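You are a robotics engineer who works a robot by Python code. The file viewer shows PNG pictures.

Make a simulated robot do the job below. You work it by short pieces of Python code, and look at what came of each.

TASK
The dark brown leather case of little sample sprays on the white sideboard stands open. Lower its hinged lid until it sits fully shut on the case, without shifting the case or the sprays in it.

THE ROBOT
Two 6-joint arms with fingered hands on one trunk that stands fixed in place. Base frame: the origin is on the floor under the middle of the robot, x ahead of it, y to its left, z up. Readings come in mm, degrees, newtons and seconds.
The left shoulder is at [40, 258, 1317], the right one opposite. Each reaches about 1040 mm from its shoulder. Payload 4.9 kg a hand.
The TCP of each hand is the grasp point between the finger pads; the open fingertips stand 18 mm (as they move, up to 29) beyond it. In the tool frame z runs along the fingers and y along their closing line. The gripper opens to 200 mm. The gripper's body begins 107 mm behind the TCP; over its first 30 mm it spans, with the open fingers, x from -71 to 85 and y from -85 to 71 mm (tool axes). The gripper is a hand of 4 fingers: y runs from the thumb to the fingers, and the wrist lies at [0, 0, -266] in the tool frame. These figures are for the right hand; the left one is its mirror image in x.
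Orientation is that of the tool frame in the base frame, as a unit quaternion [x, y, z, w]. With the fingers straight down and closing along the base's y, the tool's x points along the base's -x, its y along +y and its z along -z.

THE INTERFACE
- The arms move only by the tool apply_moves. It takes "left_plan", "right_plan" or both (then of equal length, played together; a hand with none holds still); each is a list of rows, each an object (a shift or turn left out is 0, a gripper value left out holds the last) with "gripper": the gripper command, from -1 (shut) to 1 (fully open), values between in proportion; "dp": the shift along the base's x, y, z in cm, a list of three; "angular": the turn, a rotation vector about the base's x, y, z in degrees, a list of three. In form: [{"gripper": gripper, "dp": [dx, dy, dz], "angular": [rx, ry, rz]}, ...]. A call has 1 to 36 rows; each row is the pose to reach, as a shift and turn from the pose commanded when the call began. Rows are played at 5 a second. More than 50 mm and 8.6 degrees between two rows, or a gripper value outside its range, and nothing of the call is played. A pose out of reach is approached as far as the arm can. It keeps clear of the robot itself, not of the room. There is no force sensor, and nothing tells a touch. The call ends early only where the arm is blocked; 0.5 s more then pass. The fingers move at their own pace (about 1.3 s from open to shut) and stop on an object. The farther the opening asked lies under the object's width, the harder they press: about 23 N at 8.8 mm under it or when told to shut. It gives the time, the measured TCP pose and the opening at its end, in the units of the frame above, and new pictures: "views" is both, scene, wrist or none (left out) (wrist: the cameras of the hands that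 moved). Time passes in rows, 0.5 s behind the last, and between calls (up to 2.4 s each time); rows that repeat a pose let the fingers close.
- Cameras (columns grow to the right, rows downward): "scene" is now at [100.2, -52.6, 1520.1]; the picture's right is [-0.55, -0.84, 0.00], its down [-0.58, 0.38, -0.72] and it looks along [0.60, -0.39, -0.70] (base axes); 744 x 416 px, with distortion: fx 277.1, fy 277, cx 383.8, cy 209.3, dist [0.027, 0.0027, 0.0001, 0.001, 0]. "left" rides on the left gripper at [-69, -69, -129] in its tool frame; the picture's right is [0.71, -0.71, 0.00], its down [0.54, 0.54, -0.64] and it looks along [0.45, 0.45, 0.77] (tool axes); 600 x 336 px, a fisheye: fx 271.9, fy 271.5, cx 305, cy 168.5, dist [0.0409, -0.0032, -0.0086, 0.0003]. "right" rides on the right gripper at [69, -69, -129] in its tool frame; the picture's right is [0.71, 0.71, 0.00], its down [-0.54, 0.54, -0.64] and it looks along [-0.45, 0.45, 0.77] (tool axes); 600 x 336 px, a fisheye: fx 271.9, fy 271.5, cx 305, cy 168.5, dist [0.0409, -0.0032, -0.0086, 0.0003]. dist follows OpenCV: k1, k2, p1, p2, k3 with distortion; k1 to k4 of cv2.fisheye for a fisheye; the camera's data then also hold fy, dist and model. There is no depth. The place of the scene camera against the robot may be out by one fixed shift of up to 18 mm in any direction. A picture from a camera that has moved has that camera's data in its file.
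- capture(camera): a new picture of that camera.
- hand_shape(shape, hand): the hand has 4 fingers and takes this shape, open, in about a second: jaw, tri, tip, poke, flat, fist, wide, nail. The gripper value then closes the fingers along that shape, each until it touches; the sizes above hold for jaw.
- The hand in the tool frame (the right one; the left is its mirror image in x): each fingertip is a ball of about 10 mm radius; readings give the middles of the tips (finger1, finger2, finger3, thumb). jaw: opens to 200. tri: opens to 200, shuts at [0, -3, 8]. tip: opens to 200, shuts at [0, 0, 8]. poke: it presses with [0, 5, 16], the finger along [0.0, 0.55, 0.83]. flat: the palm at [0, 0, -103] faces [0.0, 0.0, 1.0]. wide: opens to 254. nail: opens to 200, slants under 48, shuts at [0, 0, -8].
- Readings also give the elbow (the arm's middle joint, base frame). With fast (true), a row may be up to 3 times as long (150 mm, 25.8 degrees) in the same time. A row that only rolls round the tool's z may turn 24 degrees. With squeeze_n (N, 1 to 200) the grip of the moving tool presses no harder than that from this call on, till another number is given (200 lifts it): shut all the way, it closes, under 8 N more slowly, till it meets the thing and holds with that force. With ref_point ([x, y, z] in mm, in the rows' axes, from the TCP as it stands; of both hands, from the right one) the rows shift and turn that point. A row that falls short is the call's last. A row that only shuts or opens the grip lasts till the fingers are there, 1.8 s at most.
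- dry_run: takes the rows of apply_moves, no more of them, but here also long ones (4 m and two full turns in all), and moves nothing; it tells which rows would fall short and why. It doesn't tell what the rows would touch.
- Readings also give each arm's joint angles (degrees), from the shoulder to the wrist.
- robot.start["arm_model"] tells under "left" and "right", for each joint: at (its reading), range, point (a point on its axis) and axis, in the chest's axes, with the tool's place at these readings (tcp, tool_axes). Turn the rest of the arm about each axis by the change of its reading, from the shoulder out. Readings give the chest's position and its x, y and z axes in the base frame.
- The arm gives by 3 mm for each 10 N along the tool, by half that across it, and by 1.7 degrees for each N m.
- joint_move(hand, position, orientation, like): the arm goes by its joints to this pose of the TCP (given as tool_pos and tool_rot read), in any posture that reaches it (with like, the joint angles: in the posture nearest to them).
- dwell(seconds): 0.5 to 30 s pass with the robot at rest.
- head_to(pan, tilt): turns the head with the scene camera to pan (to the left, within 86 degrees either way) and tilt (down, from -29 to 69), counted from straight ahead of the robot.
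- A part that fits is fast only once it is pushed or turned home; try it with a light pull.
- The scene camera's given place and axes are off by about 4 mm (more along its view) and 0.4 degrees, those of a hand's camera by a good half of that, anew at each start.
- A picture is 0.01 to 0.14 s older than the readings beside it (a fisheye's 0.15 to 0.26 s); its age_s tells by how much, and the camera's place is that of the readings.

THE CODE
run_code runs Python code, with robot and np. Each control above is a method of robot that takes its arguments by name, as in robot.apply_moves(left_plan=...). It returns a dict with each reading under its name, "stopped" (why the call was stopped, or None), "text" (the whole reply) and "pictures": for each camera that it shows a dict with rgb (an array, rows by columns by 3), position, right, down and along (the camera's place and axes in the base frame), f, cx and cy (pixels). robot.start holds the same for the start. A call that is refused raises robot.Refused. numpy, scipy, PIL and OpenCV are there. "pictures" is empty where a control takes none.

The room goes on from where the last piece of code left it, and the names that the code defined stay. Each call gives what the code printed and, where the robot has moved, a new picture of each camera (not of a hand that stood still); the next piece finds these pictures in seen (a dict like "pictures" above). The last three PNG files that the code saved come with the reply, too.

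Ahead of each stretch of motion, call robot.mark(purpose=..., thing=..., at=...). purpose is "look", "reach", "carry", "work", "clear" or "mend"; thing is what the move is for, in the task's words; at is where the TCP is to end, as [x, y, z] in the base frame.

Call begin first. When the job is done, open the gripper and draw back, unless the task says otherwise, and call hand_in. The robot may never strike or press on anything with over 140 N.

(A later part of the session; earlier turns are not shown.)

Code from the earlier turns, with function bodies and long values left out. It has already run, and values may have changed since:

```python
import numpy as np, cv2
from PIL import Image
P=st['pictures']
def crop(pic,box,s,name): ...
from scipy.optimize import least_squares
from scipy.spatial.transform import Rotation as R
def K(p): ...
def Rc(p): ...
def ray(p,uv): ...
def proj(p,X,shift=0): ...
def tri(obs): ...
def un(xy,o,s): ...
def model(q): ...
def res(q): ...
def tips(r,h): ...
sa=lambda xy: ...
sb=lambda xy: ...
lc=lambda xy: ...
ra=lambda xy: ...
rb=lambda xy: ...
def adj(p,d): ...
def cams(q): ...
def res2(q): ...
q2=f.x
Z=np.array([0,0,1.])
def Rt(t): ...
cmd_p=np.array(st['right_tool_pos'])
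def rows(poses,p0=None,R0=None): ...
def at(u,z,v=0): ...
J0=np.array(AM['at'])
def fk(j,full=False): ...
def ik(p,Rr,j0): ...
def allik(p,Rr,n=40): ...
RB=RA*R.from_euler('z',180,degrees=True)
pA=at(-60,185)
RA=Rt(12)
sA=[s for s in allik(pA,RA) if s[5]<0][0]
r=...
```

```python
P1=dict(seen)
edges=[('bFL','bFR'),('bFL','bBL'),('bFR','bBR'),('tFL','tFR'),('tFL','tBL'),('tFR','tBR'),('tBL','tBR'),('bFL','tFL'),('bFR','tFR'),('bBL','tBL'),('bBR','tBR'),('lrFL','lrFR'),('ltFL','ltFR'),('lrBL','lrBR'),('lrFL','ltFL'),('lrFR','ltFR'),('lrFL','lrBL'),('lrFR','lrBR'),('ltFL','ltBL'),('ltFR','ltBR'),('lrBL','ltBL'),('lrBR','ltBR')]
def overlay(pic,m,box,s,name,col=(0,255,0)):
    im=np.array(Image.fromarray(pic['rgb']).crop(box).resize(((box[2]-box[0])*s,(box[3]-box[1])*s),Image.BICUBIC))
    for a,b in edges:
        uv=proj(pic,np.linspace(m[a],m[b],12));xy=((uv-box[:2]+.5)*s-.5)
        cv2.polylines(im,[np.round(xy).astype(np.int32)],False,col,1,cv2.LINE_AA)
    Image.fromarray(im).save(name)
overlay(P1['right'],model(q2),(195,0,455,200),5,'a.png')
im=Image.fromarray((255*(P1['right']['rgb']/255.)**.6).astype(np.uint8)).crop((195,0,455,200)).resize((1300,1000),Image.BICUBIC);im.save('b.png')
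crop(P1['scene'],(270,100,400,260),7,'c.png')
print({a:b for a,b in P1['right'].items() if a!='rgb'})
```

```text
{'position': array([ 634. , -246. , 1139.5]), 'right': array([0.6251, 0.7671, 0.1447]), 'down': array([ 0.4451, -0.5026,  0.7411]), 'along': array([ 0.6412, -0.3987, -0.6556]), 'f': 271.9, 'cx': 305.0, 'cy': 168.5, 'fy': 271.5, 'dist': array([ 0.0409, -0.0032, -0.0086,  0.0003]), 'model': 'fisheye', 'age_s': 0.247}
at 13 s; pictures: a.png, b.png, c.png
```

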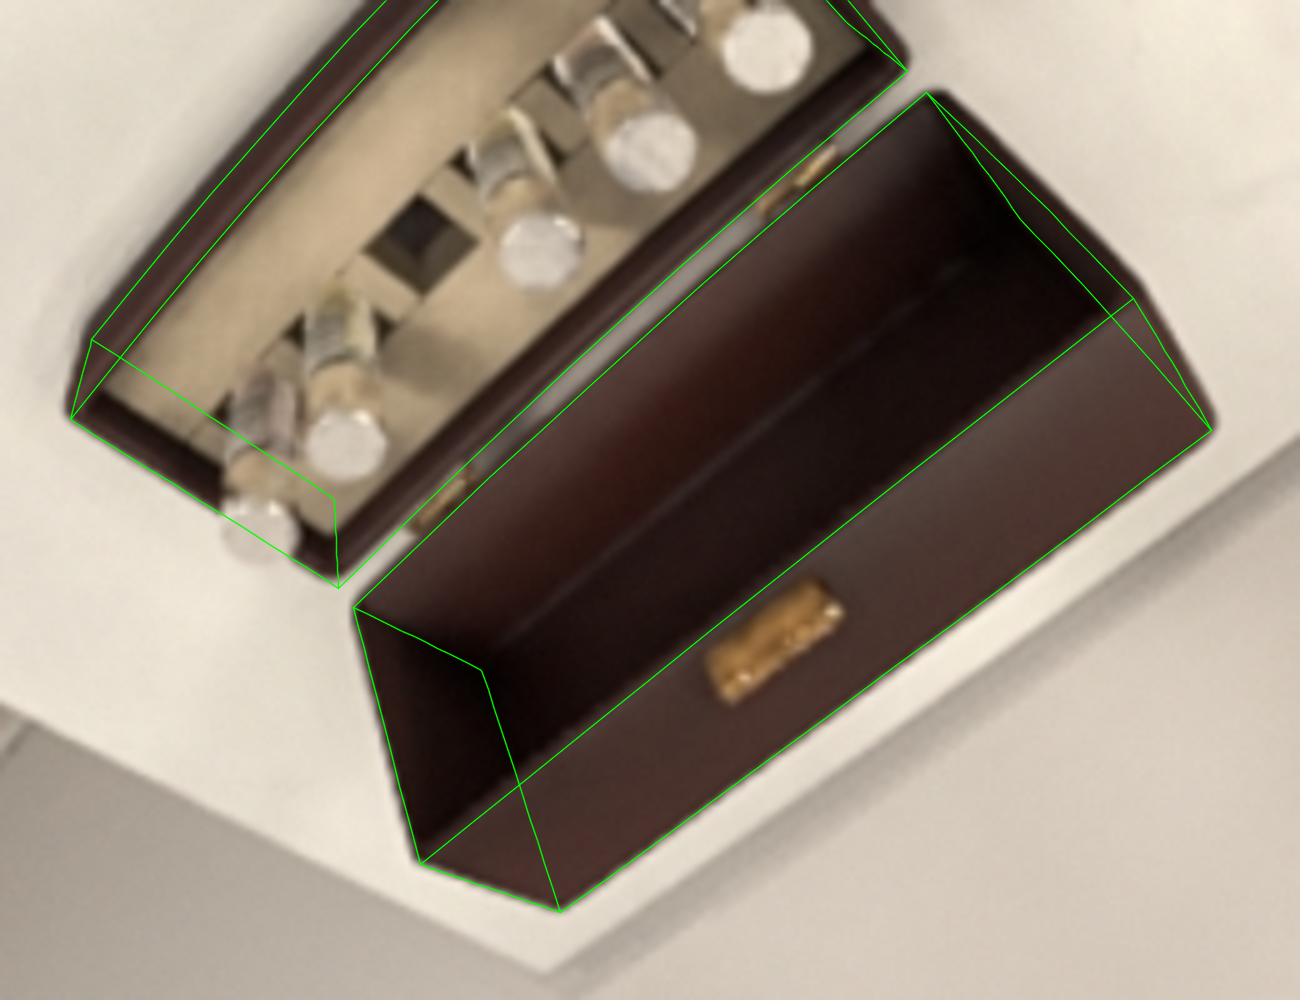

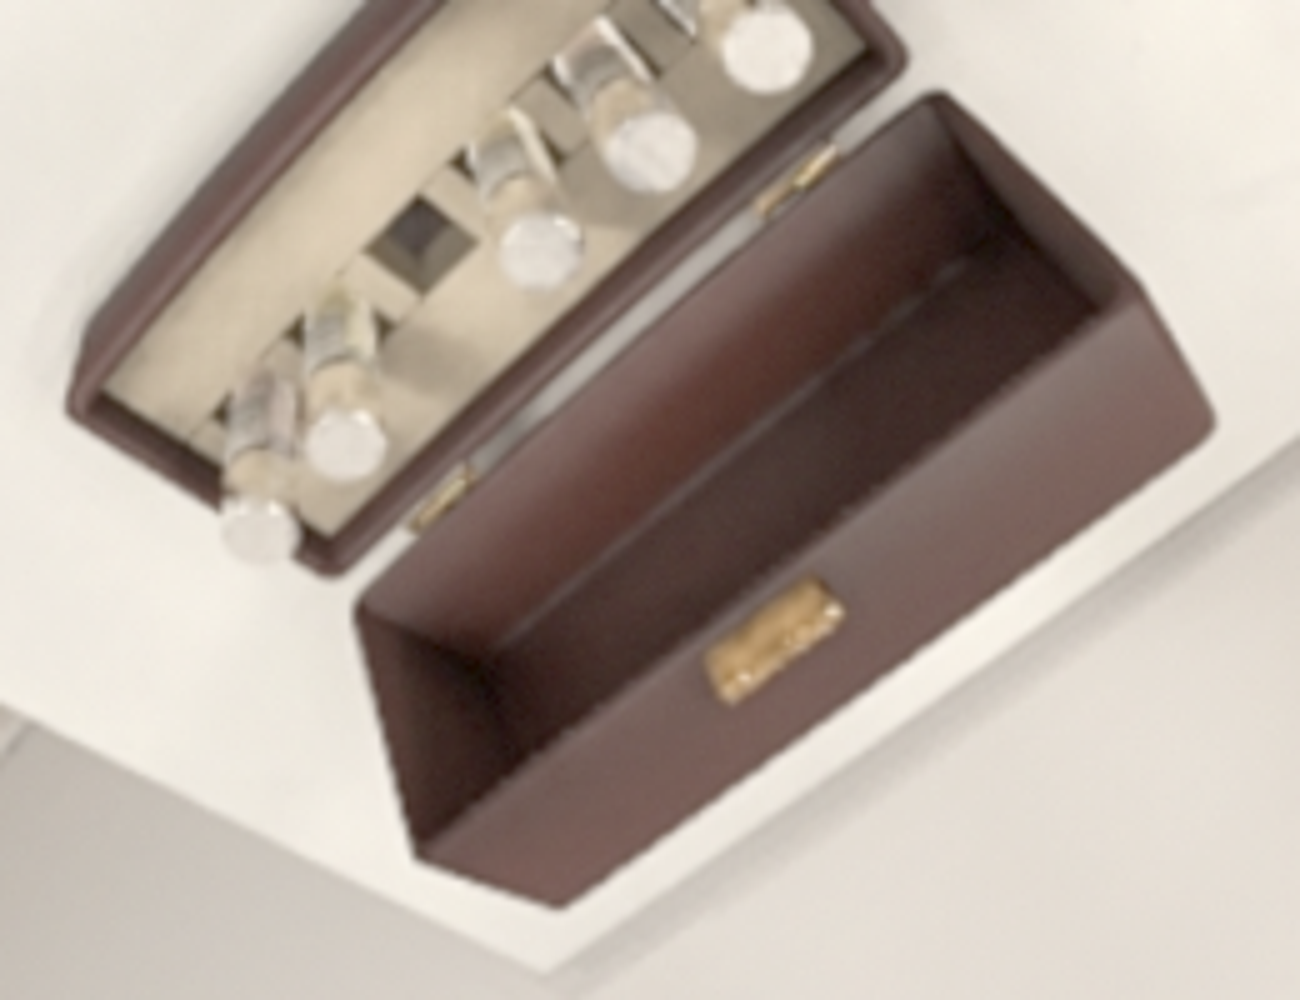

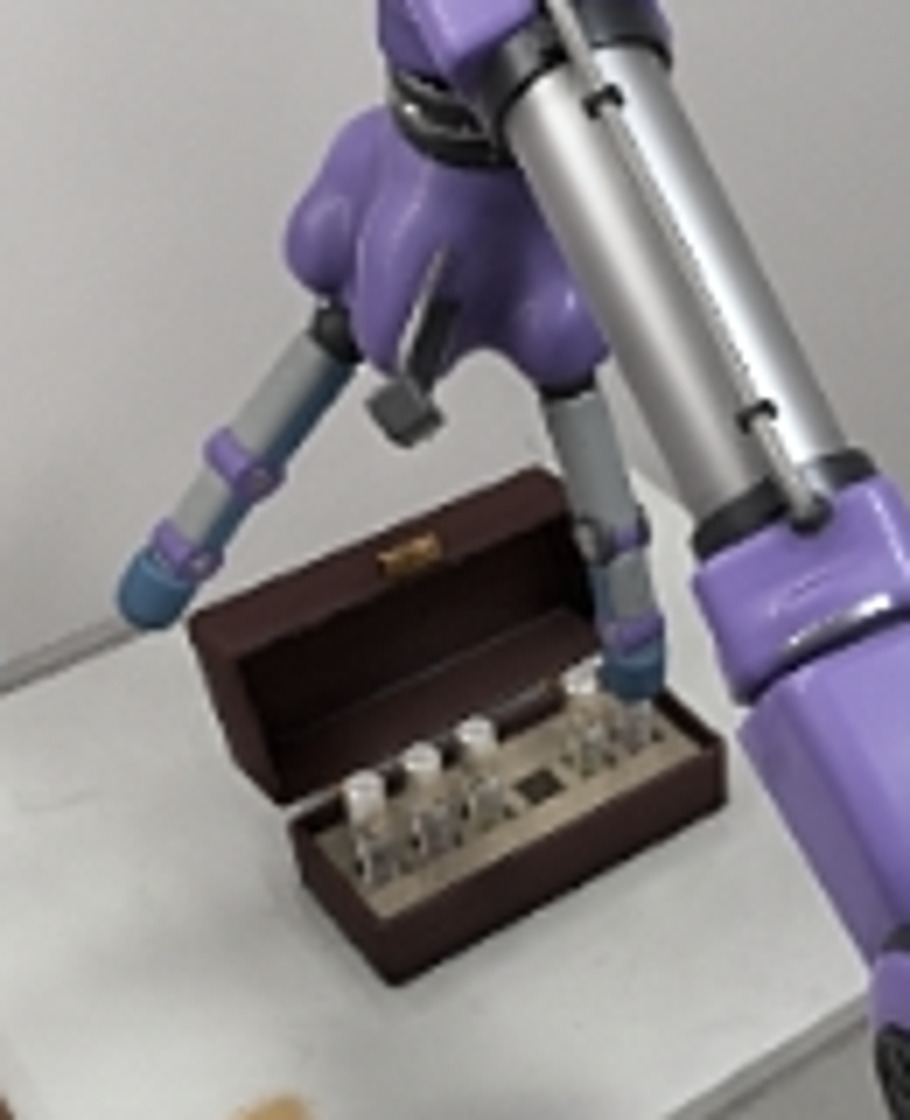

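```python
W1={'tFR':(62,412),'tBR':(333,581),'tBL':(913,60),'lrBL':(938,85),'lrBR':(352,603),'lrFR':(417,858),'ltFR':(561,913),'ltFL':(1220,425),'lrFL':(1141,288),'bFR':(85,328)}
W1={k:un(v,(195,0),5) for k,v in W1.items()}
Mrel=Rc(P1['right']).T@Rc(P['right'])
def cam1(q): return adj(P1['right'],np.r_[Mrel@q[16:19]+q[-6:-3],Mrel@q[19:22]+q[-3:]])
def res3(q):
    m=model(q);c=cam1(q);r=[]
    for k,uv in W1.items():r+=list((proj(c,m[k])[0]-uv)/.6)
    return np.r_[res2(q[:-6]),r,q[-6:-3]/.7,q[-3:]/.1]
f=least_squares(res3,np.r_[q2,np.zeros(6)]);q3=f.x
print(q3[:28].round(2),np.degrees(q3[[3,8]]),f.fun[-26:].round(1))
print(np.sqrt(np.diag(np.linalg.inv(f.jac.T@f.jac)))[:16].round(2))
yaw=q3[3];U=np.array([np.cos(yaw),np.sin(yaw),0]);V=np.array([-np.sin(yaw),np.cos(yaw),0])
HG=np.array([q3[0],q3[1],q3[2]+q3[6]])+U*q3[9];print('hinge',HG)
C=cams(q3);c1=cam1(q3)
for a,b in (((378,562),(767,50)),((452,522),(652,153)),((522,487),(541,252)),((657,420),(346,445)),((718,395),(259,530))):
    X,e=tri([(C['scene'],un(a,(280,150),9)),(c1,un(b,(195,0),5))]);d=X-HG;print('spray',np.round([d@U,d@V,d@Z],1),np.round(e,1))
for b in ((440,500),(795,183)):
    d=ray(c1,un(b,(195,0),5));X=c1['position']+d*(HG[2]-c1['position'][2])/d[2]-HG;print('barrel',np.round([X@U,X@V],1))
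# finger joints: intersect rays with the finger's plane in the tool frame
Rn=R.from_quat(r['right_tool_rot']).as_matrix();pn=np.array(r['right_tool_pos'])
def tool_hit(uv,axis,val):
    d=Rn.T@ray(P1['right'],uv);o=Rn.T@(P1['right']['position']-pn);return (o+d*(val-o[axis])/d[axis]).round(1)
for n,uv in (('thumb pip',(120,82)),('thumb dip',(145,29))):print(n,tool_hit(uv,0,12))
for n,uv in (('f1 pip',(516,79)),('f1 dip',(503,17))):print(n,tool_hit(uv,1,-12))
for n,uv in (('thumb base',(135,285)),('thumb prox',(125,200))):print(n,tool_hit(uv,0,0))
```

```text
[ 788.   -301.46  800.85    0.09  195.49   85.49   43.65   50.27    1.74    4.88    5.34   -2.84  -13.32    0.19    0.07    0.11    1.34   -0.62   -1.69
    0.27   -0.16    0.03   -1.56   -2.49   -0.01   -0.07    0.08    0.13] [ 5.11629181 99.87396864] [ 0.8 -0.3  0.4 -0.1 -0.3 -0.2 -1.4 -0.5 -0.2 -0.3 -0.   1.1 -0.4 -0.6  0.1 -0.   0.5  0.2  0.5  0.6  0.  -0.2 -0.4 -0.2  0.1  0.3]
[1.31 0.96 2.3  0.   0.78 0.62 1.08 0.85 0.01 0.39 2.1  3.17 2.38 0.19 0.2  0.18]
hinge [ 792.86566422 -301.02092686  844.49122071]
spray [-46.5  73.4  40.4] [0.2 0.2]
spray [-47.6  43.7  43.2] [0.1 0.1]
spray [-48.7  14.9  44.5] [0.2 0.2]
spray [-48.7 -43.5  44.7] [0.1 0.1]
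spray [-48.8 -71.8  42.8] [1. 1.]
barrel [ -0.4 -60.7]
barrel [ 0.1 58.4]
thumb pip [ 12.  -92.2 -57.9]
thumb dip [  12.  -106.   -19.9]
f1 pip [ 98.9 -12.  -65.5]
f1 dip [119.7 -12.  -33.2]
thumb base [   0.   -57.6 -105. ]
thumb prox [  0.  -69.6 -84.4]
at 13 s; pictures: none, as the robot has not moved
```

```python
from scipy.interpolate import PchipInterpolator as PI
D=q3[5]+q3[9];hL=q3[7];LL=q3[4];G=q3[9];TH0=np.degrees(q3[8])
C2=88.;gv=-1+2*(C2-20)/200;VOFF=-8.
FT=np.array([0,C2/2,17.5])
def lid2(th,a,n):
    th=np.radians(th);return np.array([-a*np.cos(th)+n*np.sin(th),a*np.sin(th)+n*np.cos(th)])
def pose_f(uz,t):
    Rr=Rt(t);return at(uz[0],uz[1],VOFF)-Rr.apply(FT),Rr
def chain(c2):
    b=np.array([60,-100.]);pts=np.array([[57,-105],[92,-58],[106,-20],[109,7.5]])-b
    L=np.linalg.norm(pts[-1]);a=np.arctan2(pts[-1,0],pts[-1,1])-np.arcsin((c2/2-60)/L)
    M=np.array([[np.cos(a),-np.sin(a)],[np.sin(a),np.cos(a)]]);return pts@M.T+b
def samp(P_):return np.concatenate([np.linspace(P_[i],P_[i+1],8) for i in range(len(P_)-1)])
def hand(p,Rr,c2=C2):
    c=chain(c2);s=np.array([[57,-105],[99,-65],[120,-33],[145,-12.]])
    o={'f2':np.c_[0*c[:,0],c],'th':np.c_[0*c[:,0],-c[:,0],c[:,1]],'f1':np.c_[s[:,0],0*s[:,0],s[:,1]],'f3':np.c_[-s[:,0],0*s[:,0],s[:,1]]}
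    return {k:(p+Rr.apply(samp(v))-HG)@np.c_[U,V,Z] for k,v in o.items()}
def dbox(X,lo,hi):return np.linalg.norm(np.maximum(np.maximum(np.array(lo)-X,X-np.array(hi)),0),axis=1).min()
def dlid(X,th):
    th=np.radians(th);Y=np.c_[-X[:,0]*np.cos(th)+X[:,2]*np.sin(th),X[:,1],X[:,0]*np.sin(th)+X[:,2]*np.cos(th)]
    return min(dbox(Y,[D-5,-LL/2,0],[D,LL/2,hL]),dbox(Y,[G,-LL/2,hL-5],[D,LL/2,hL]),dbox(Y,[G,LL/2-5,0],[D,LL/2,hL]),dbox(Y,[G,-LL/2,0],[D,-LL/2+5,hL]))
def clear(p,Rr,th,c2=C2):
    h=hand(p,Rr,c2);al=np.concatenate(list(h.values()))
    o={k:round(dlid(v,th)-10,1) for k,v in h.items()}
    o['base']=round(dbox(al,[-D,-LL/2,-44],[-G,LL/2,0])-10,1)
    o['spray']=round(min(dbox(al,[-56,v-8,0],[-40,v+8,45]) for v in (73,44,15,-44,-72))-10,1)
    o['thumb']=h['th'][-1,[0,2]].round(0).tolist();return o
print(chain(C2).round(1))
# approach, by the TCP
pre,Rpre=pose_f(lid2(TH0,77,hL+10+5),10);d=pre-HG;print(d@U,d@Z)
key=np.array([[0,-60,185,0,12],[3,-30,172,-3,11.5],[6,17,143,-7,10.5],[9,36,104,VOFF,10],[12,d@U,d@Z,VOFF,10]])
sp_=PI(key[:,0],key[:,1:]);app=[]
for i in range(1,13):
    u,z,v,t=sp_(i);app.append((at(u,z,v),Rt(t),gv));print(i,round(u),round(z),clear(*app[-1][:2],TH0,max(C2,220-31*(i-1))))
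keyw=np.array([[TH0,77,10],[90,77,10],[80,75,10],[70,68,10],[60,57,10],[50,47,11.5],[40,45,20],[30,45,29.5],[22,46,36.5],[17,46,39.5],[12,44,41],[6,44,41],[0,49,41]])
spw=PI(-keyw[:,0],keyw[:,1:])
for th in (TH0,90,80,70,60,55,50,40,30,22,19,17,14,12,9,6,3,0):
    a,t=spw(-th);p,Rr=pose_f(lid2(th,a,hL+10),t);print(round(th),clear(p,Rr,th))
```

```text
[[  60.1 -105.8]
 [  64.6  -47.4]
 [  56.2   -7.8]
 [  44.    17.1]]
31.138806467139613 74.26010529948007
1 -52 182 {'f2': np.float64(104.5), 'th': np.float64(174.8), 'f1': np.float64(124.2), 'f3': np.float64(124.9), 'base': np.float64(157.0), 'spray': np.float64(138.5), 'thumb': [-158.0, 153.0]}
2 -42 178 {'f2': np.float64(90.2), 'th': np.float64(147.6), 'f1': np.float64(115.2), 'f3': np.float64(116.6), 'base': np.float64(141.5), 'spray': np.float64(116.2), 'thumb': [-132.0, 146.0]}
3 -30 172 {'f2': np.float64(77.3), 'th': np.float64(120.0), 'f1': np.float64(105.0), 'f3': np.float64(107.4), 'base': np.float64(130.7), 'spray': np.float64(96.9), 'thumb': [-104.0, 140.0]}
4 -14 164 {'f2': np.float64(65.0), 'th': np.float64(89.5), 'f1': np.float64(92.2), 'f3': np.float64(96.2), 'base': np.float64(124.2), 'spray': np.float64(81.6), 'thumb': [-73.0, 134.0]}
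5 4 154 {'f2': np.float64(52.6), 'th': np.float64(58.0), 'f1': np.float64(78.4), 'f3': np.float64(84.6), 'base': np.float64(117.9), 'spray': np.float64(73.9), 'thumb': [-40.0, 128.0]}
6 17 143 {'f2': np.float64(42.8), 'th': np.float64(38.4), 'f1': np.float64(67.1), 'f3': np.float64(75.3), 'base': np.float64(108.2), 'spray': np.float64(66.4), 'thumb': [-23.0, 118.0]}
7 26 130 {'f2': np.float64(31.7), 'th': np.float64(24.2), 'f1': np.float64(57.0), 'f3': np.float64(66.3), 'base': np.float64(95.8), 'spray': np.float64(57.6), 'thumb': [-14.0, 106.0]}
8 33 117 {'f2': np.float64(20.7), 'th': np.float64(13.0), 'f1': np.float64(47.0), 'f3': np.float64(56.7), 'base': np.float64(82.2), 'spray': np.float64(49.3), 'thumb': [-7.0, 92.0]}
9 36 104 {'f2': np.float64(12.5), 'th': np.float64(9.5), 'f1': np.float64(37.5), 'f3': np.float64(47.5), 'base': np.float64(69.6), 'spray': np.float64(41.9), 'thumb': [-4.0, 80.0]}
10 36 93 {'f2': np.float64(7.5), 'th': np.float64(14.6), 'f1': np.float64(29.1), 'f3': np.float64(39.0), 'base': np.float64(58.7), 'spray': np.float64(35.2), 'thumb': [-5.0, 69.0]}
11 35 83 {'f2': np.float64(6.7), 'th': np.float64(21.5), 'f1': np.float64(21.3), 'f3': np.float64(31.6), 'base': np.float64(48.8), 'spray': np.float64(28.8), 'thumb': [-6.0, 59.0]}
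12 31 74 {'f2': np.float64(4.8), 'th': np.float64(29.5), 'f1': np.float64(13.9), 'f3': np.float64(25.8), 'base': np.float64(39.8), 'spray': np.float64(21.6), 'thumb': [-9.0, 50.0]}
100 {'f2': np.float64(-0.2), 'th': np.float64(33.0), 'f1': np.float64(13.9), 'f3': np.float64(25.8), 'base': np.float64(40.7), 'spray': np.float64(18.5), 'thumb': [-14.0, 51.0]}
90 {'f2': np.float64(-0.1), 'th': np.float64(25.1), 'f1': np.float64(21.3), 'f3': np.float64(31.7), 'base': np.float64(52.2), 'spray': np.float64(16.5), 'thumb': [-26.0, 62.0]}
80 {'f2': np.float64(0.0), 'th': np.float64(19.5), 'f1': np.float64(26.1), 'f3': np.float64(36.4), 'base': np.float64(59.5), 'spray': np.float64(18.7), 'thumb': [-40.0, 69.0]}
70 {'f2': np.float64(0.1), 'th': np.float64(16.4), 'f1': np.float64(26.1), 'f3': np.float64(36.3), 'base': np.float64(59.7), 'spray': np.float64(18.9), 'thumb': [-53.0, 70.0]}
60 {'f2': np.float64(0.2), 'th': np.float64(12.3), 'f1': np.float64(21.8), 'f3': np.float64(32.0), 'base': np.float64(54.7), 'spray': np.float64(15.7), 'thumb': [-63.0, 65.0]}
55 {'f2': np.float64(0.2), 'th': np.float64(9.6), 'f1': np.float64(18.5), 'f3': np.float64(29.2), 'base': np.float64(50.9), 'spray': np.float64(14.3), 'thumb': [-67.0, 61.0]}
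50 {'f2': np.float64(0.2), 'th': np.float64(6.9), 'f1': np.float64(16.2), 'f3': np.float64(27.4), 'base': np.float64(47.6), 'spray': np.float64(14.3), 'thumb': [-70.0, 58.0]}
40 {'f2': np.float64(0.2), 'th': np.float64(5.7), 'f1': np.float64(14.9), 'f3': np.float64(26.5), 'base': np.float64(35.4), 'spray': np.float64(17.1), 'thumb': [-79.0, 45.0]}
30 {'f2': np.float64(0.2), 'th': np.float64(5.3), 'f1': np.float64(14.9), 'f3': np.float64(26.5), 'base': np.float64(21.8), 'spray': np.float64(23.2), 'thumb': [-86.0, 32.0]}
22 {'f2': np.float64(0.2), 'th': np.float64(4.7), 'f1': np.float64(15.9), 'f3': np.float64(27.2), 'base': np.float64(11.1), 'spray': np.float64(27.7), 'thumb': [-91.0, 21.0]}
19 {'f2': np.float64(0.2), 'th': np.float64(4.1), 'f1': np.float64(16.1), 'f3': np.float64(27.3), 'base': np.float64(7.7), 'spray': np.float64(25.0), 'thumb': [-93.0, 18.0]}
17 {'f2': np.float64(0.2), 'th': np.float64(3.7), 'f1': np.float64(16.3), 'f3': np.float64(27.4), 'base': np.float64(6.0), 'spray': np.float64(23.2), 'thumb': [-95.0, 15.0]}
14 {'f2': np.float64(0.3), 'th': np.float64(2.6), 'f1': np.float64(15.6), 'f3': np.float64(27.0), 'base': np.float64(3.5), 'spray': np.float64(20.8), 'thumb': [-96.0, 12.0]}
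12 {'f2': np.float64(0.3), 'th': np.float64(2.0), 'f1': np.float64(15.5), 'f3': np.float64(26.9), 'base': np.float64(2.7), 'spray': np.float64(19.3), 'thumb': [-97.0, 11.0]}
9 {'f2': np.float64(0.3), 'th': np.float64(2.6), 'f1': np.float64(16.4), 'f3': np.float64(27.6), 'base': np.float64(3.7), 'spray': np.float64(17.0), 'thumb': [-101.0, 9.0]}
6 {'f2': np.float64(0.3), 'th': np.float64(4.5), 'f1': np.float64(17.6), 'f3': np.float64(28.6), 'base': np.float64(5.5), 'spray': np.float64(15.0), 'thumb': [-104.0, 7.0]}
3 {'f2': np.float64(0.3), 'th': np.float64(8.8), 'f1': np.float64(19.9), 'f3': np.float64(30.5), 'base': np.float64(9.4), 'spray': np.float64(13.4), 'thumb': [-109.0, 5.0]}
0 {'f2': np.float64(0.3), 'th': np.float64(15.3), 'f1': np.float64(23.4), 'f3': np.float64(33.7), 'base': np.float64(15.5), 'spray': np.float64(11.6), 'thumb': [-116.0, 3.0]}
at 13 s; pictures: none, as the robot has not moved
```

```python
key[3,1]=38;key[2,1]=18
sp_=PI(key[:,0],key[:,1:]);app=[]
for i in range(1,13):
    u,z,v,t=sp_(i);app.append((at(u,z,v),Rt(t),gv))
cmd_p,cmd_R=pA,RA
wk=[]
for th in (90,80,70,60,50,40,30,22,12,6,0):
    a,t=spw(-th);wk.append(pose_f(lid2(th,a,hL+10),t)+(gv,))
dr=robot.dry_run(right_plan=rows(app+wk));print(dr['text'])
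if 'fall short' not in dr['text'] or 'no row' in dr['text']:
    robot.mark(purpose='reach',thing='the hinged lid of the leather case',at=[float(x) for x in pre])
    r=robot.apply_moves(right_plan=rows(app));print(r['text']);cmd_p,cmd_R=app[-1][:2];print(cmd_p)
```

```text
every row is in reach
right fingertips at the last pose, as now bent (base frame): [[680.0, -174.0, 898.0], [787.0, -310.0, 955.0], [705.0, -462.0, 898.0], [623.0, -324.0, 811.0]]
time: 16.2
left_tool_pos: [737.4, 13.9, 1069.8]
left_tool_rot: [0.193, 0.981, 0.001, 0.0]
left_grip_width: 199.9
left_shape: jaw
left_fingertips: [[-109.7, 0.1, 8.2], [-0.2, 111.0, 9.0], [109.8, -0.2, 8.0], [-0.4, -108.9, 8.1]]
left_joint angles: [67.3, -21.0, 0.0, 44.2, 51.3, -147.8, 143.9]
left_elbow: [374.4, 124.9, 1214.7]
right_tool_pos: [824.1, -305.8, 918.4]
right_tool_rot: [0.672, 0.736, 0.066, 0.057]
right_grip_width: 68.2
right_shape: tip
right_fingertips: [[145.3, 0.1, -13.4], [-0.8, 43.1, 8.2], [-145.6, -0.3, -13.3], [0.1, -44.2, 7.8]]
right_joint angles: [60.7, 4.2, 0.0, 36.3, 37.2, -105.6, 24.8]
right_elbow: [380.9, -284.5, 1163.5]
right joints allow a turn about the tool's z of: [140.0, -190.0]
chest position: [-0.2, 0.1, 1317.9]
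chest axes: [[1.0, 0.0, 0.0], [0.0, 1.0, 0.0], [0.0, 0.0, 1.0]]
head pan, tilt: [-33.3, 44.0]
[ 824.59382596 -306.21217152  918.75132601]
at 16 s; pictures: scene, right
```

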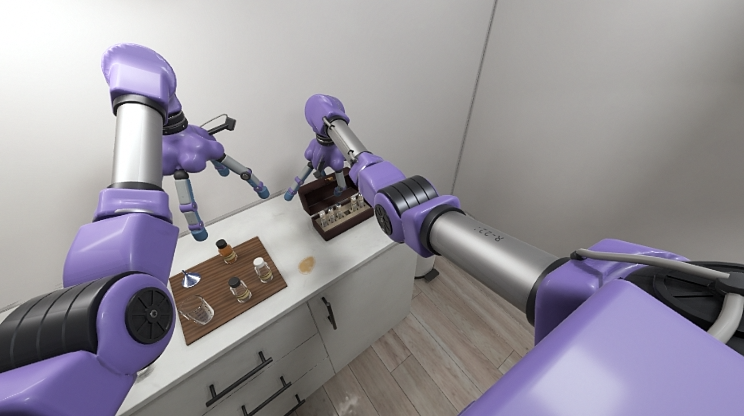

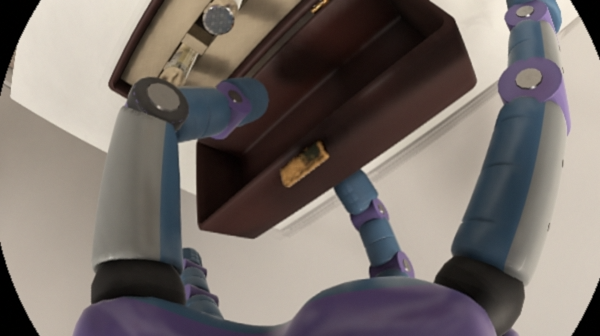

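```python
P2=dict(seen)
def camfix(p,q=None):
    q=q3 if q is None else q
    M=Rc(p).T@Rc(P['right']);return adj(p,np.r_[M@q[16:19],M@q[19:22]])
pc=camfix(P2['right']);pc['rgb']=(255*(pc['rgb']/255.)**.6).astype(np.uint8)
overlay(pc,model(q3),(90,0,490,300),3,'a.png')
crop(pc,(90,0,490,300),3,'b.png')
crop(P2['scene'],(270,130,400,260),7,'c.png')
Rn=R.from_quat(r['right_tool_rot']).as_matrix();pn=np.array(r['right_tool_pos'])
def tool_hit(uv,axis,val,pic=pc):
    d=Rn.T@ray(pic,uv);o=Rn.T@(pic['position']-pn);return (o+d*(val-o[axis])/d[axis]).round(1)
for n,uv in (('thumb pip',(164,97)),('thumb dip',(235,96)),('f2 pip',(402,262)),('f2 dip',(380,207))):print(n,tool_hit(uv,0,12))
print(proj(pc,tips(r,'right')).round(0))
```

```text
thumb pip [ 12.  -76.1 -51.2]
thumb dip [ 12.  -53.9 -19.8]
f2 pip [ 12.   70.3 -50.4]
f2 dip [ 12.   58.1 -13.9]
[[526.  -2.]
 [347. 182.]
 [185. 258.]
 [247. 100.]]
at 16 s; pictures: a.png, b.png, c.png
```

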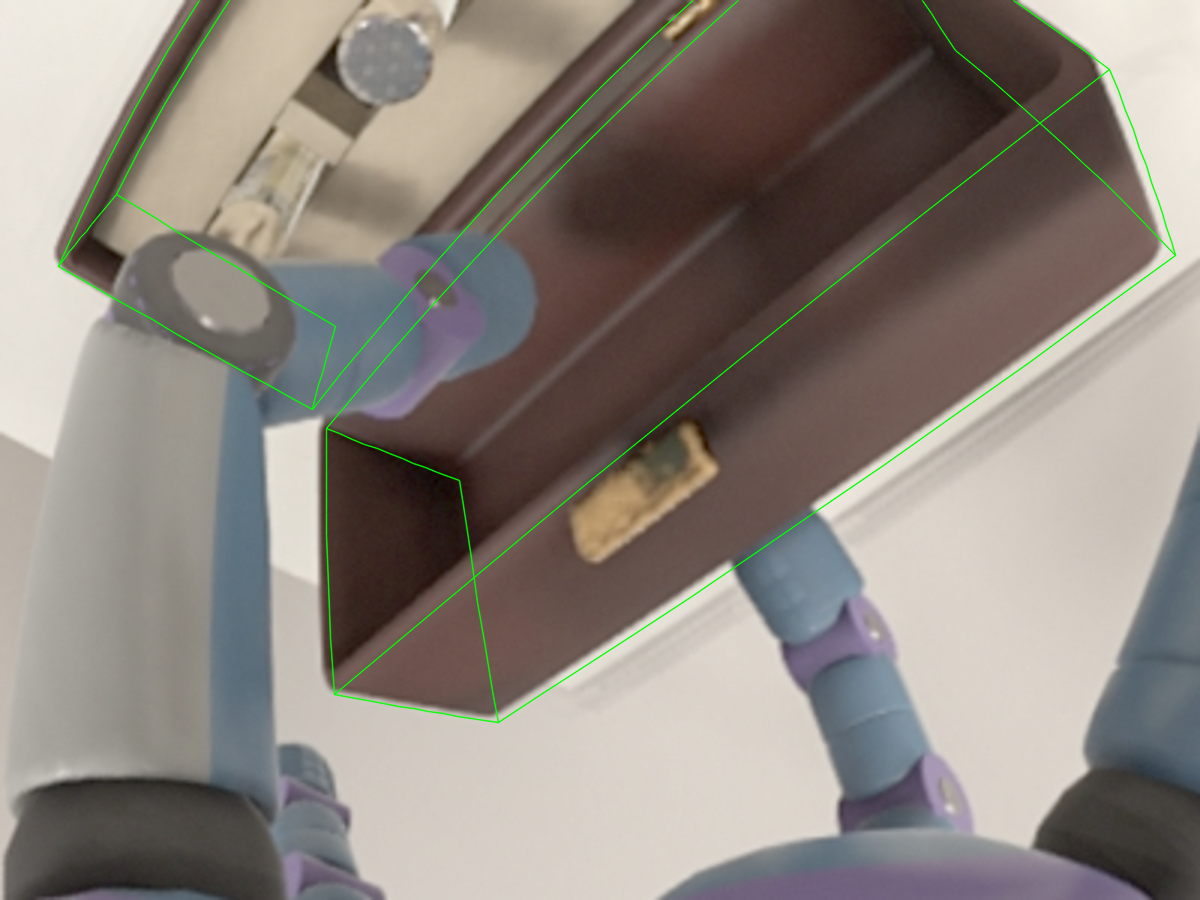

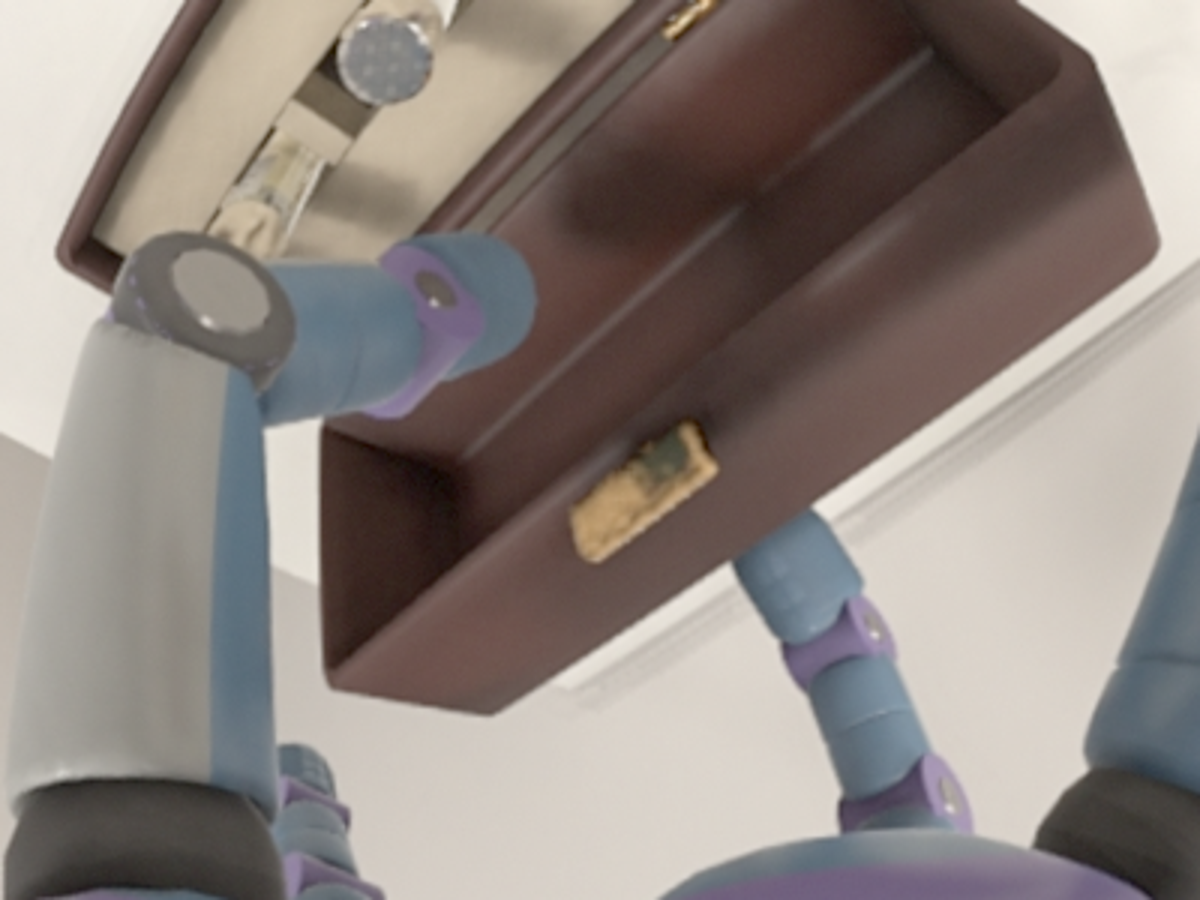

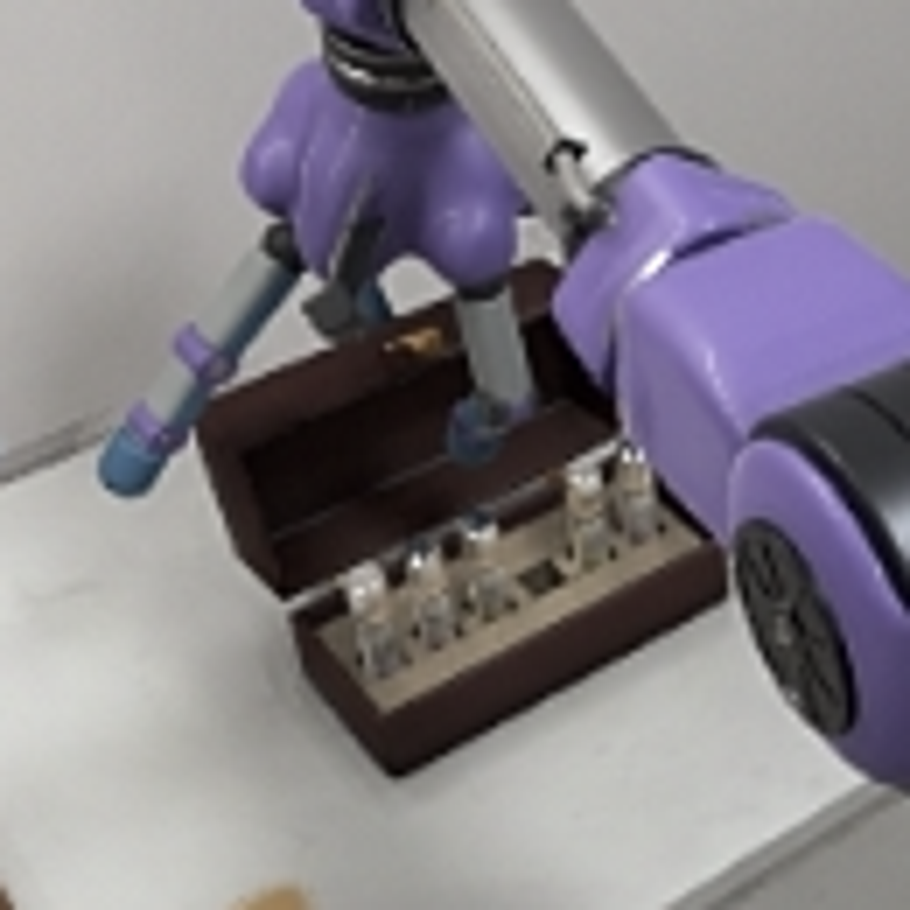

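```python
W2={'lrFR':(326,684),'ltFR':(493,718),'ltFL':(1165,250),'lrFL':(1092,55),'tFR':(52,258),'lrBR':(322,424)}
W2={k:un(v,(90,0),3) for k,v in W2.items()}
def cam2(q):return adj(camfix(P2['right'],q),q[-6:])
def res4(q):
    m=model(q);c=cam2(q);r=[]
    for k,uv in W2.items():r+=list((proj(c,m[k])[0]-uv)/1.0)
    return np.r_[res3(q[:-6]),r,q[-6:-3]/.7,q[-3:]/.1]
f=least_squares(res4,np.r_[q3,np.zeros(6)]);q4=f.x
print(q4[:22].round(2),np.degrees(q4[[3,8]]),f.fun[-18:].round(1))
print(np.sqrt(np.diag(np.linalg.inv(f.jac.T@f.jac)))[:10].round(2))
HG=np.array([q4[0],q4[1],q4[2]+q4[6]])+U*q4[9];print('hinge',HG)
D=q4[5]+q4[9];hL=q4[7];LL=q4[4];G=q4[9];TH0=np.degrees(q4[8]);print(D,hL,TH0)
FT=np.array([0,43.3,8.1]);VOFF=-2.
def chain(c2):return np.array([[57,-105],[73,-51],[57,-17],[43.7,8]])
d=tips(r,'right')[1]-HG;th=np.radians(TH0);u,z=d@U,d@Z;print('finger now a,n',-u*np.cos(th)+z*np.sin(th),u*np.sin(th)+z*np.cos(th))
keyw=np.array([[TH0,80,10],[90,79,10],[80,76,10],[70,68,10],[60,57,10],[50,47,11.5],[40,45,20],[30,45,29.5],[22,46,36.5],[17,46,39.5],[12,45,40.5],[6,44,41],[0,49,41]])
spw=PI(-keyw[:,0],keyw[:,1:])
for th in (TH0,90,80,70,60,55,50,40,30,22,19,17,14,12,9,6,3,0):
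    a,t=spw(-th);p,Rr=pose_f(lid2(th,a,hL+10),t);print(round(th),{k:(float(v) if k!='thumb' else v) for k,v in clear(p,Rr,th).items()})
```

```text
[ 787.46 -301.31  800.96    0.09  195.25   85.52   43.39   50.88    1.74    4.91    5.45   -3.01  -13.1     0.21    0.1     0.12    1.36    0.65   -0.93
    0.17   -0.1     0.  ] [ 5.09265312 99.75647111] [-0.2  0.9 -0.3 -0.5  0.1 -0.9  0.8  0.7  0.8  0.8 -0.6 -0.4  0.8  0.4  0.9 -0.  -0.3  0.2]
[1.16 0.93 2.12 0.   0.68 0.56 1.05 0.62 0.01 0.38]
hinge [ 792.3543416  -300.8714337   844.34988854]
90.42944422174061 50.881534278384514 99.75647110896784
finger now a,n 85.1090360457528 61.51733210316793
100 {'f2': 0.3, 'th': 29.9, 'f1': 14.5, 'f3': 17.9, 'base': 43.5, 'spray': 18.7, 'thumb': [-12.0, 54.0]}
90 {'f2': 0.4, 'th': 22.8, 'f1': 19.6, 'f3': 22.5, 'base': 54.0, 'spray': 15.9, 'thumb': [-25.0, 64.0]}
80 {'f2': 0.4, 'th': 17.7, 'f1': 23.6, 'f3': 26.1, 'base': 60.4, 'spray': 17.0, 'thumb': [-39.0, 70.0]}
70 {'f2': 0.4, 'th': 14.9, 'f1': 22.7, 'f3': 25.3, 'base': 59.7, 'spray': 16.3, 'thumb': [-52.0, 70.0]}
60 {'f2': 0.4, 'th': 10.8, 'f1': 18.6, 'f3': 21.5, 'base': 54.8, 'spray': 12.4, 'thumb': [-61.0, 65.0]}
55 {'f2': 0.4, 'th': 8.2, 'f1': 15.9, 'f3': 19.2, 'base': 51.1, 'spray': 10.6, 'thumb': [-65.0, 61.0]}
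50 {'f2': 0.4, 'th': 5.5, 'f1': 14.4, 'f3': 17.5, 'base': 47.9, 'spray': 10.3, 'thumb': [-69.0, 58.0]}
40 {'f2': 0.4, 'th': 4.4, 'f1': 13.5, 'f3': 16.6, 'base': 35.9, 'spray': 13.0, 'thumb': [-77.0, 46.0]}
30 {'f2': 0.4, 'th': 4.0, 'f1': 13.6, 'f3': 16.6, 'base': 22.5, 'spray': 19.7, 'thumb': [-84.0, 32.0]}
22 {'f2': 0.4, 'th': 3.3, 'f1': 14.3, 'f3': 17.4, 'base': 12.0, 'spray': 25.0, 'thumb': [-90.0, 22.0]}
19 {'f2': 0.4, 'th': 2.7, 'f1': 14.4, 'f3': 17.5, 'base': 8.4, 'spray': 23.7, 'thumb': [-92.0, 18.0]}
17 {'f2': 0.4, 'th': 2.2, 'f1': 14.6, 'f3': 17.7, 'base': 6.7, 'spray': 21.7, 'thumb': [-93.0, 16.0]}
14 {'f2': 0.4, 'th': 1.4, 'f1': 14.6, 'f3': 17.6, 'base': 5.0, 'spray': 19.1, 'thumb': [-96.0, 14.0]}
12 {'f2': 0.4, 'th': 1.1, 'f1': 14.5, 'f3': 17.6, 'base': 4.4, 'spray': 17.3, 'thumb': [-98.0, 12.0]}
9 {'f2': 0.4, 'th': 1.5, 'f1': 14.6, 'f3': 17.9, 'base': 4.1, 'spray': 14.9, 'thumb': [-100.0, 10.0]}
6 {'f2': 0.4, 'th': 3.3, 'f1': 15.1, 'f3': 18.4, 'base': 5.1, 'spray': 12.6, 'thumb': [-103.0, 8.0]}
3 {'f2': 0.3, 'th': 7.7, 'f1': 16.9, 'f3': 20.0, 'base': 8.6, 'spray': 10.6, 'thumb': [-108.0, 6.0]}
0 {'f2': 0.3, 'th': 14.3, 'f1': 20.1, 'f3': 22.9, 'base': 14.6, 'spray': 8.5, 'thumb': [-115.0, 4.0]}
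at 16 s; pictures: none, as the robot has not moved
```

```python
keyw=np.array([[TH0,85,10,-8],[90,81,10,-7.3],[80,76,10,-6.6],[70,68,10,-6],[60,57,10,-5.3],[50,48,11.5,-4.6],[40,46,21,-4],[35,46,26,-4]])
spw=PI(-keyw[:,0],keyw[:,1:])
ths=[98.5,96,92.5,88.5,84.5,80.5,76.5,72.5,68.5,65,61.5,58,55,52,49,46,43,40,37.5,35.8,35]
wk=[]
for th in ths:
    a,t,VOFF=spw(-th);p,Rr=pose_f(lid2(th,a,hL+10.5),t);wk.append((p,Rr,None))
print(wk[0][0]-cmd_p,clear(*wk[-1][:2],35))
robot.mark(purpose='work',thing='the hinged lid of the leather case',at=[float(x) for x in wk[-1][0]])
r=robot.apply_moves(right_plan=rows(wk));cmd_p,cmd_R=wk[-1][:2]
print(r['stopped'],r['right_tool_pos'],cmd_p,r['right_fingertips'],r['right_grip_width'])
```

```text
[-2.49699113  0.06316765  0.58820156] {'f2': np.float64(0.9), 'th': np.float64(4.7), 'f1': np.float64(12.2), 'f3': np.float64(18.6), 'base': np.float64(28.6), 'spray': np.float64(17.1), 'thumb': [-81.0, 39.0]}
None [748.6, -309.2, 910.1] [ 747.94753336 -308.86336429  909.31397502] [[145.3, 0.1, -13.4], [-0.8, 43.1, 8.2], [-145.6, -0.3, -13.3], [0.1, -44.2, 7.8]] 67.4
at 21 s; pictures: scene, right
```

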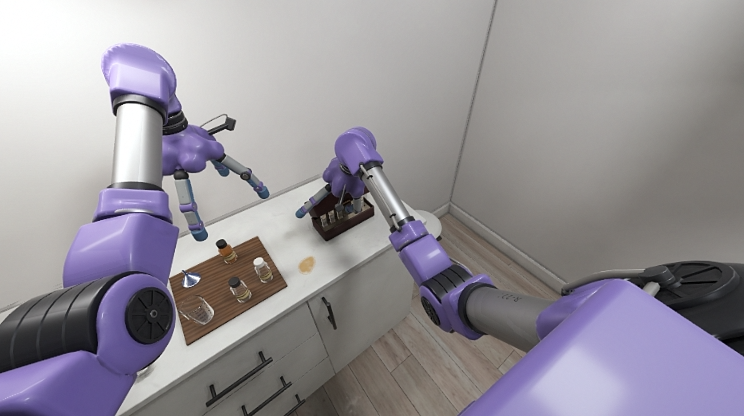

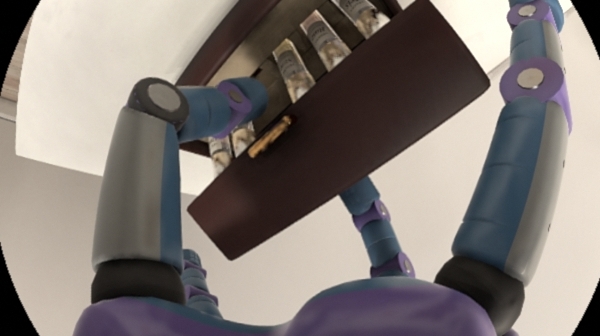

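```python
P3=dict(seen)
def mod(th):
    q=q4.copy();q[8]=np.radians(th);return model(q)
pc=camfix(P3['right'],q4);pc['rgb']=(255*(pc['rgb']/255.)**.6).astype(np.uint8)
overlay(pc,mod(35),(100,0,500,300),3,'a.png')
crop(pc,(100,0,500,300),3,'b.png')
sc=adj(P3['scene'],q4[10:16]);overlay(sc,mod(35),(280,150,400,260),9,'c.png')
```

```text
at 21 s; pictures: a.png, b.png, c.png
```

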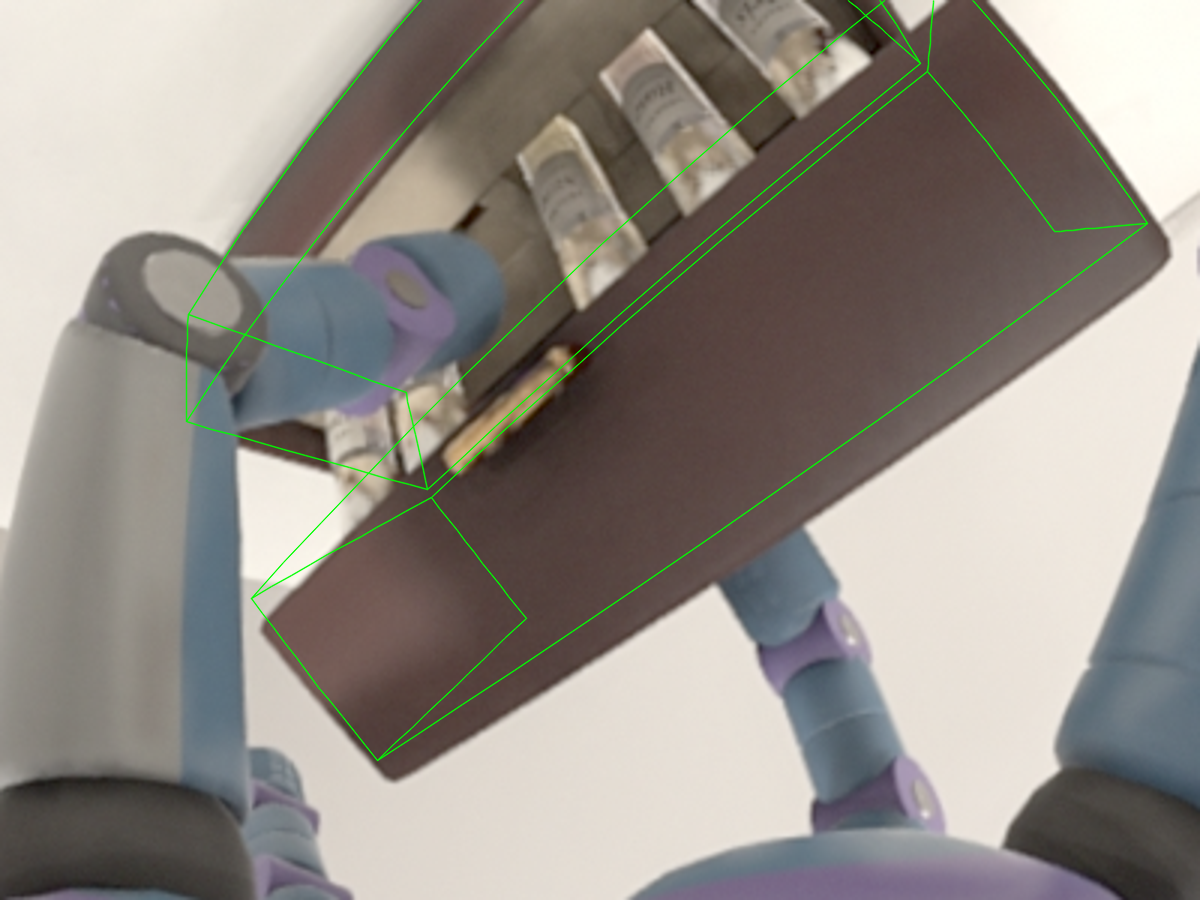

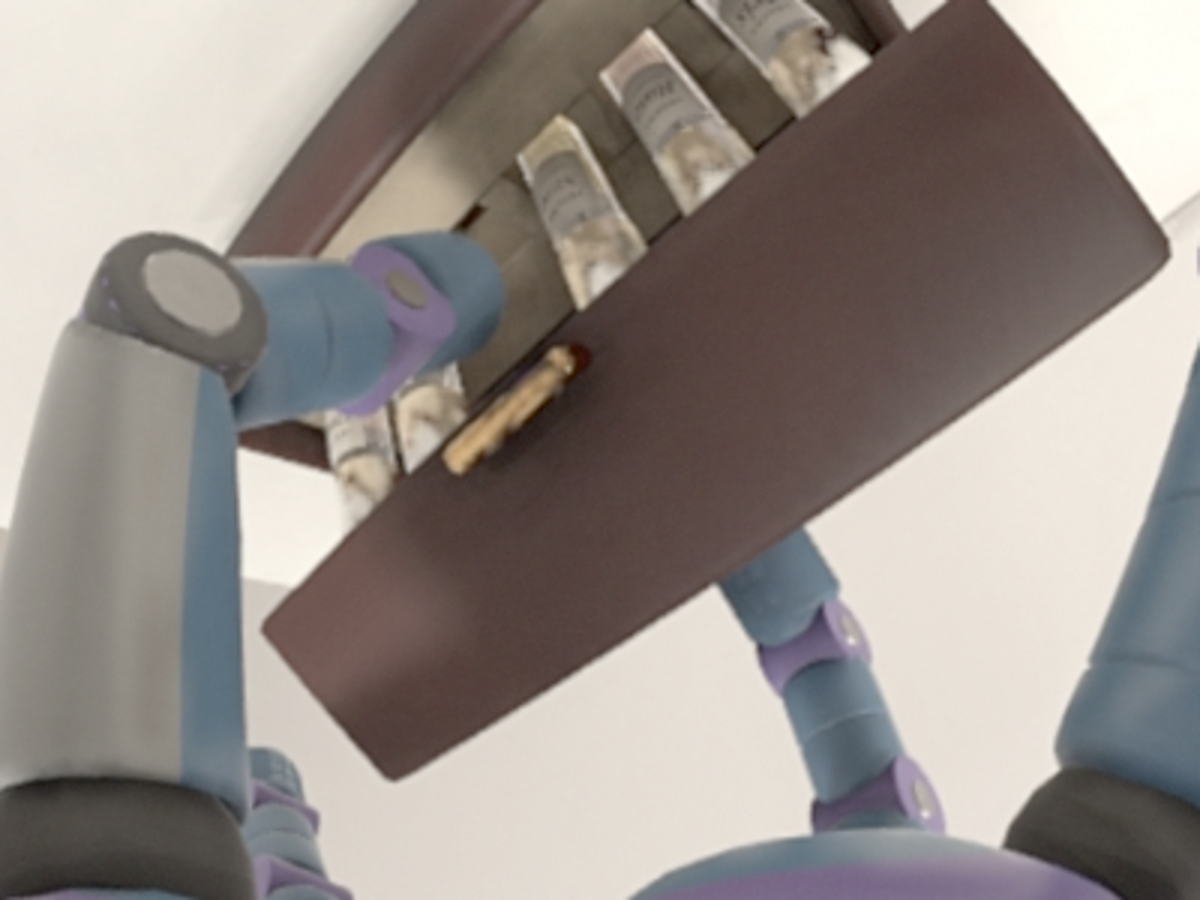

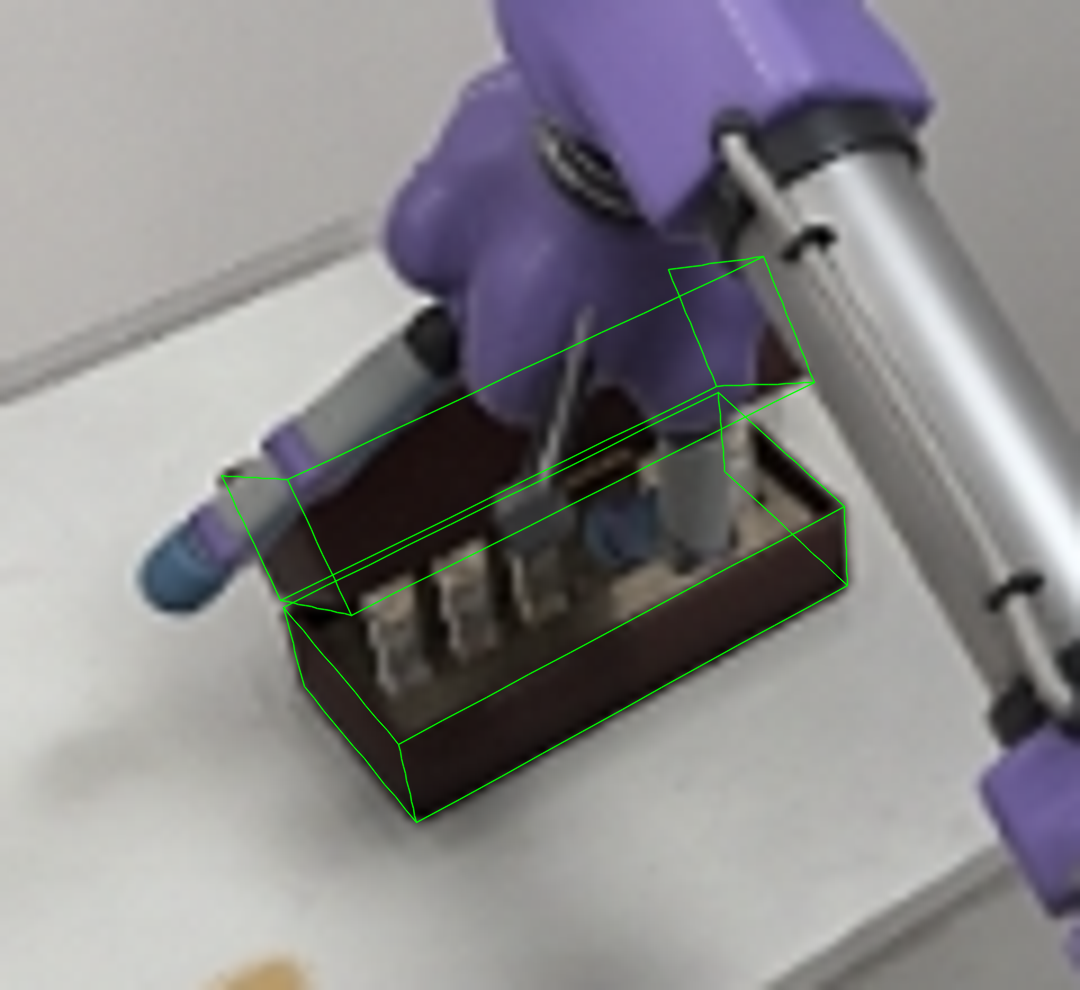

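```python
W3={'lrFR':(259,629),'ltFR':(392,786),'ltFL':(1175,254)}
W3={k:un(v,(100,0),3) for k,v in W3.items()}
def r5(x):
    m=mod(x[0]);return np.concatenate([proj(pc,m[k])[0]-uv for k,uv in W3.items()])
f5=least_squares(r5,[38]);th=f5.x[0];print(th,f5.fun.round(1))
overlay(pc,mod(th),(100,0,500,300),3,'a.png')
T=(tips(r,'right')-HG)@np.c_[U,V,Z];print(T.round(1));t_=np.radians(th)
for X in T[[1,3]]:print('a,n',-X[0]*np.cos(t_)+X[2]*np.sin(t_),X[0]*np.sin(t_)+X[2]*np.cos(t_))
print(r['right_tool_rot'],cmd_R.as_quat(),np.degrees((R.from_quat(r['right_tool_rot'])*cmd_R.inv()).as_rotvec()))
```

```text
39.183620762579636 [ 2.7 -3.5  3.5 -5.1 -3.9  1.3]
[[ -49.9  140.9   77.4]
 [  -2.    -5.2   77.3]
 [ -50.6 -150.    78. ]
 [ -80.6   -4.3   39.4]]
a,n 50.367175793342916 58.64065480214053
a,n 87.36827559289131 -20.431235234785614
[0.658, 0.719, 0.165, 0.153] [0.6575455  0.71904864 0.16600546 0.15180634] [-0.1639106  -0.01478952 -0.08128942]
at 21 s; pictures: a.png
```

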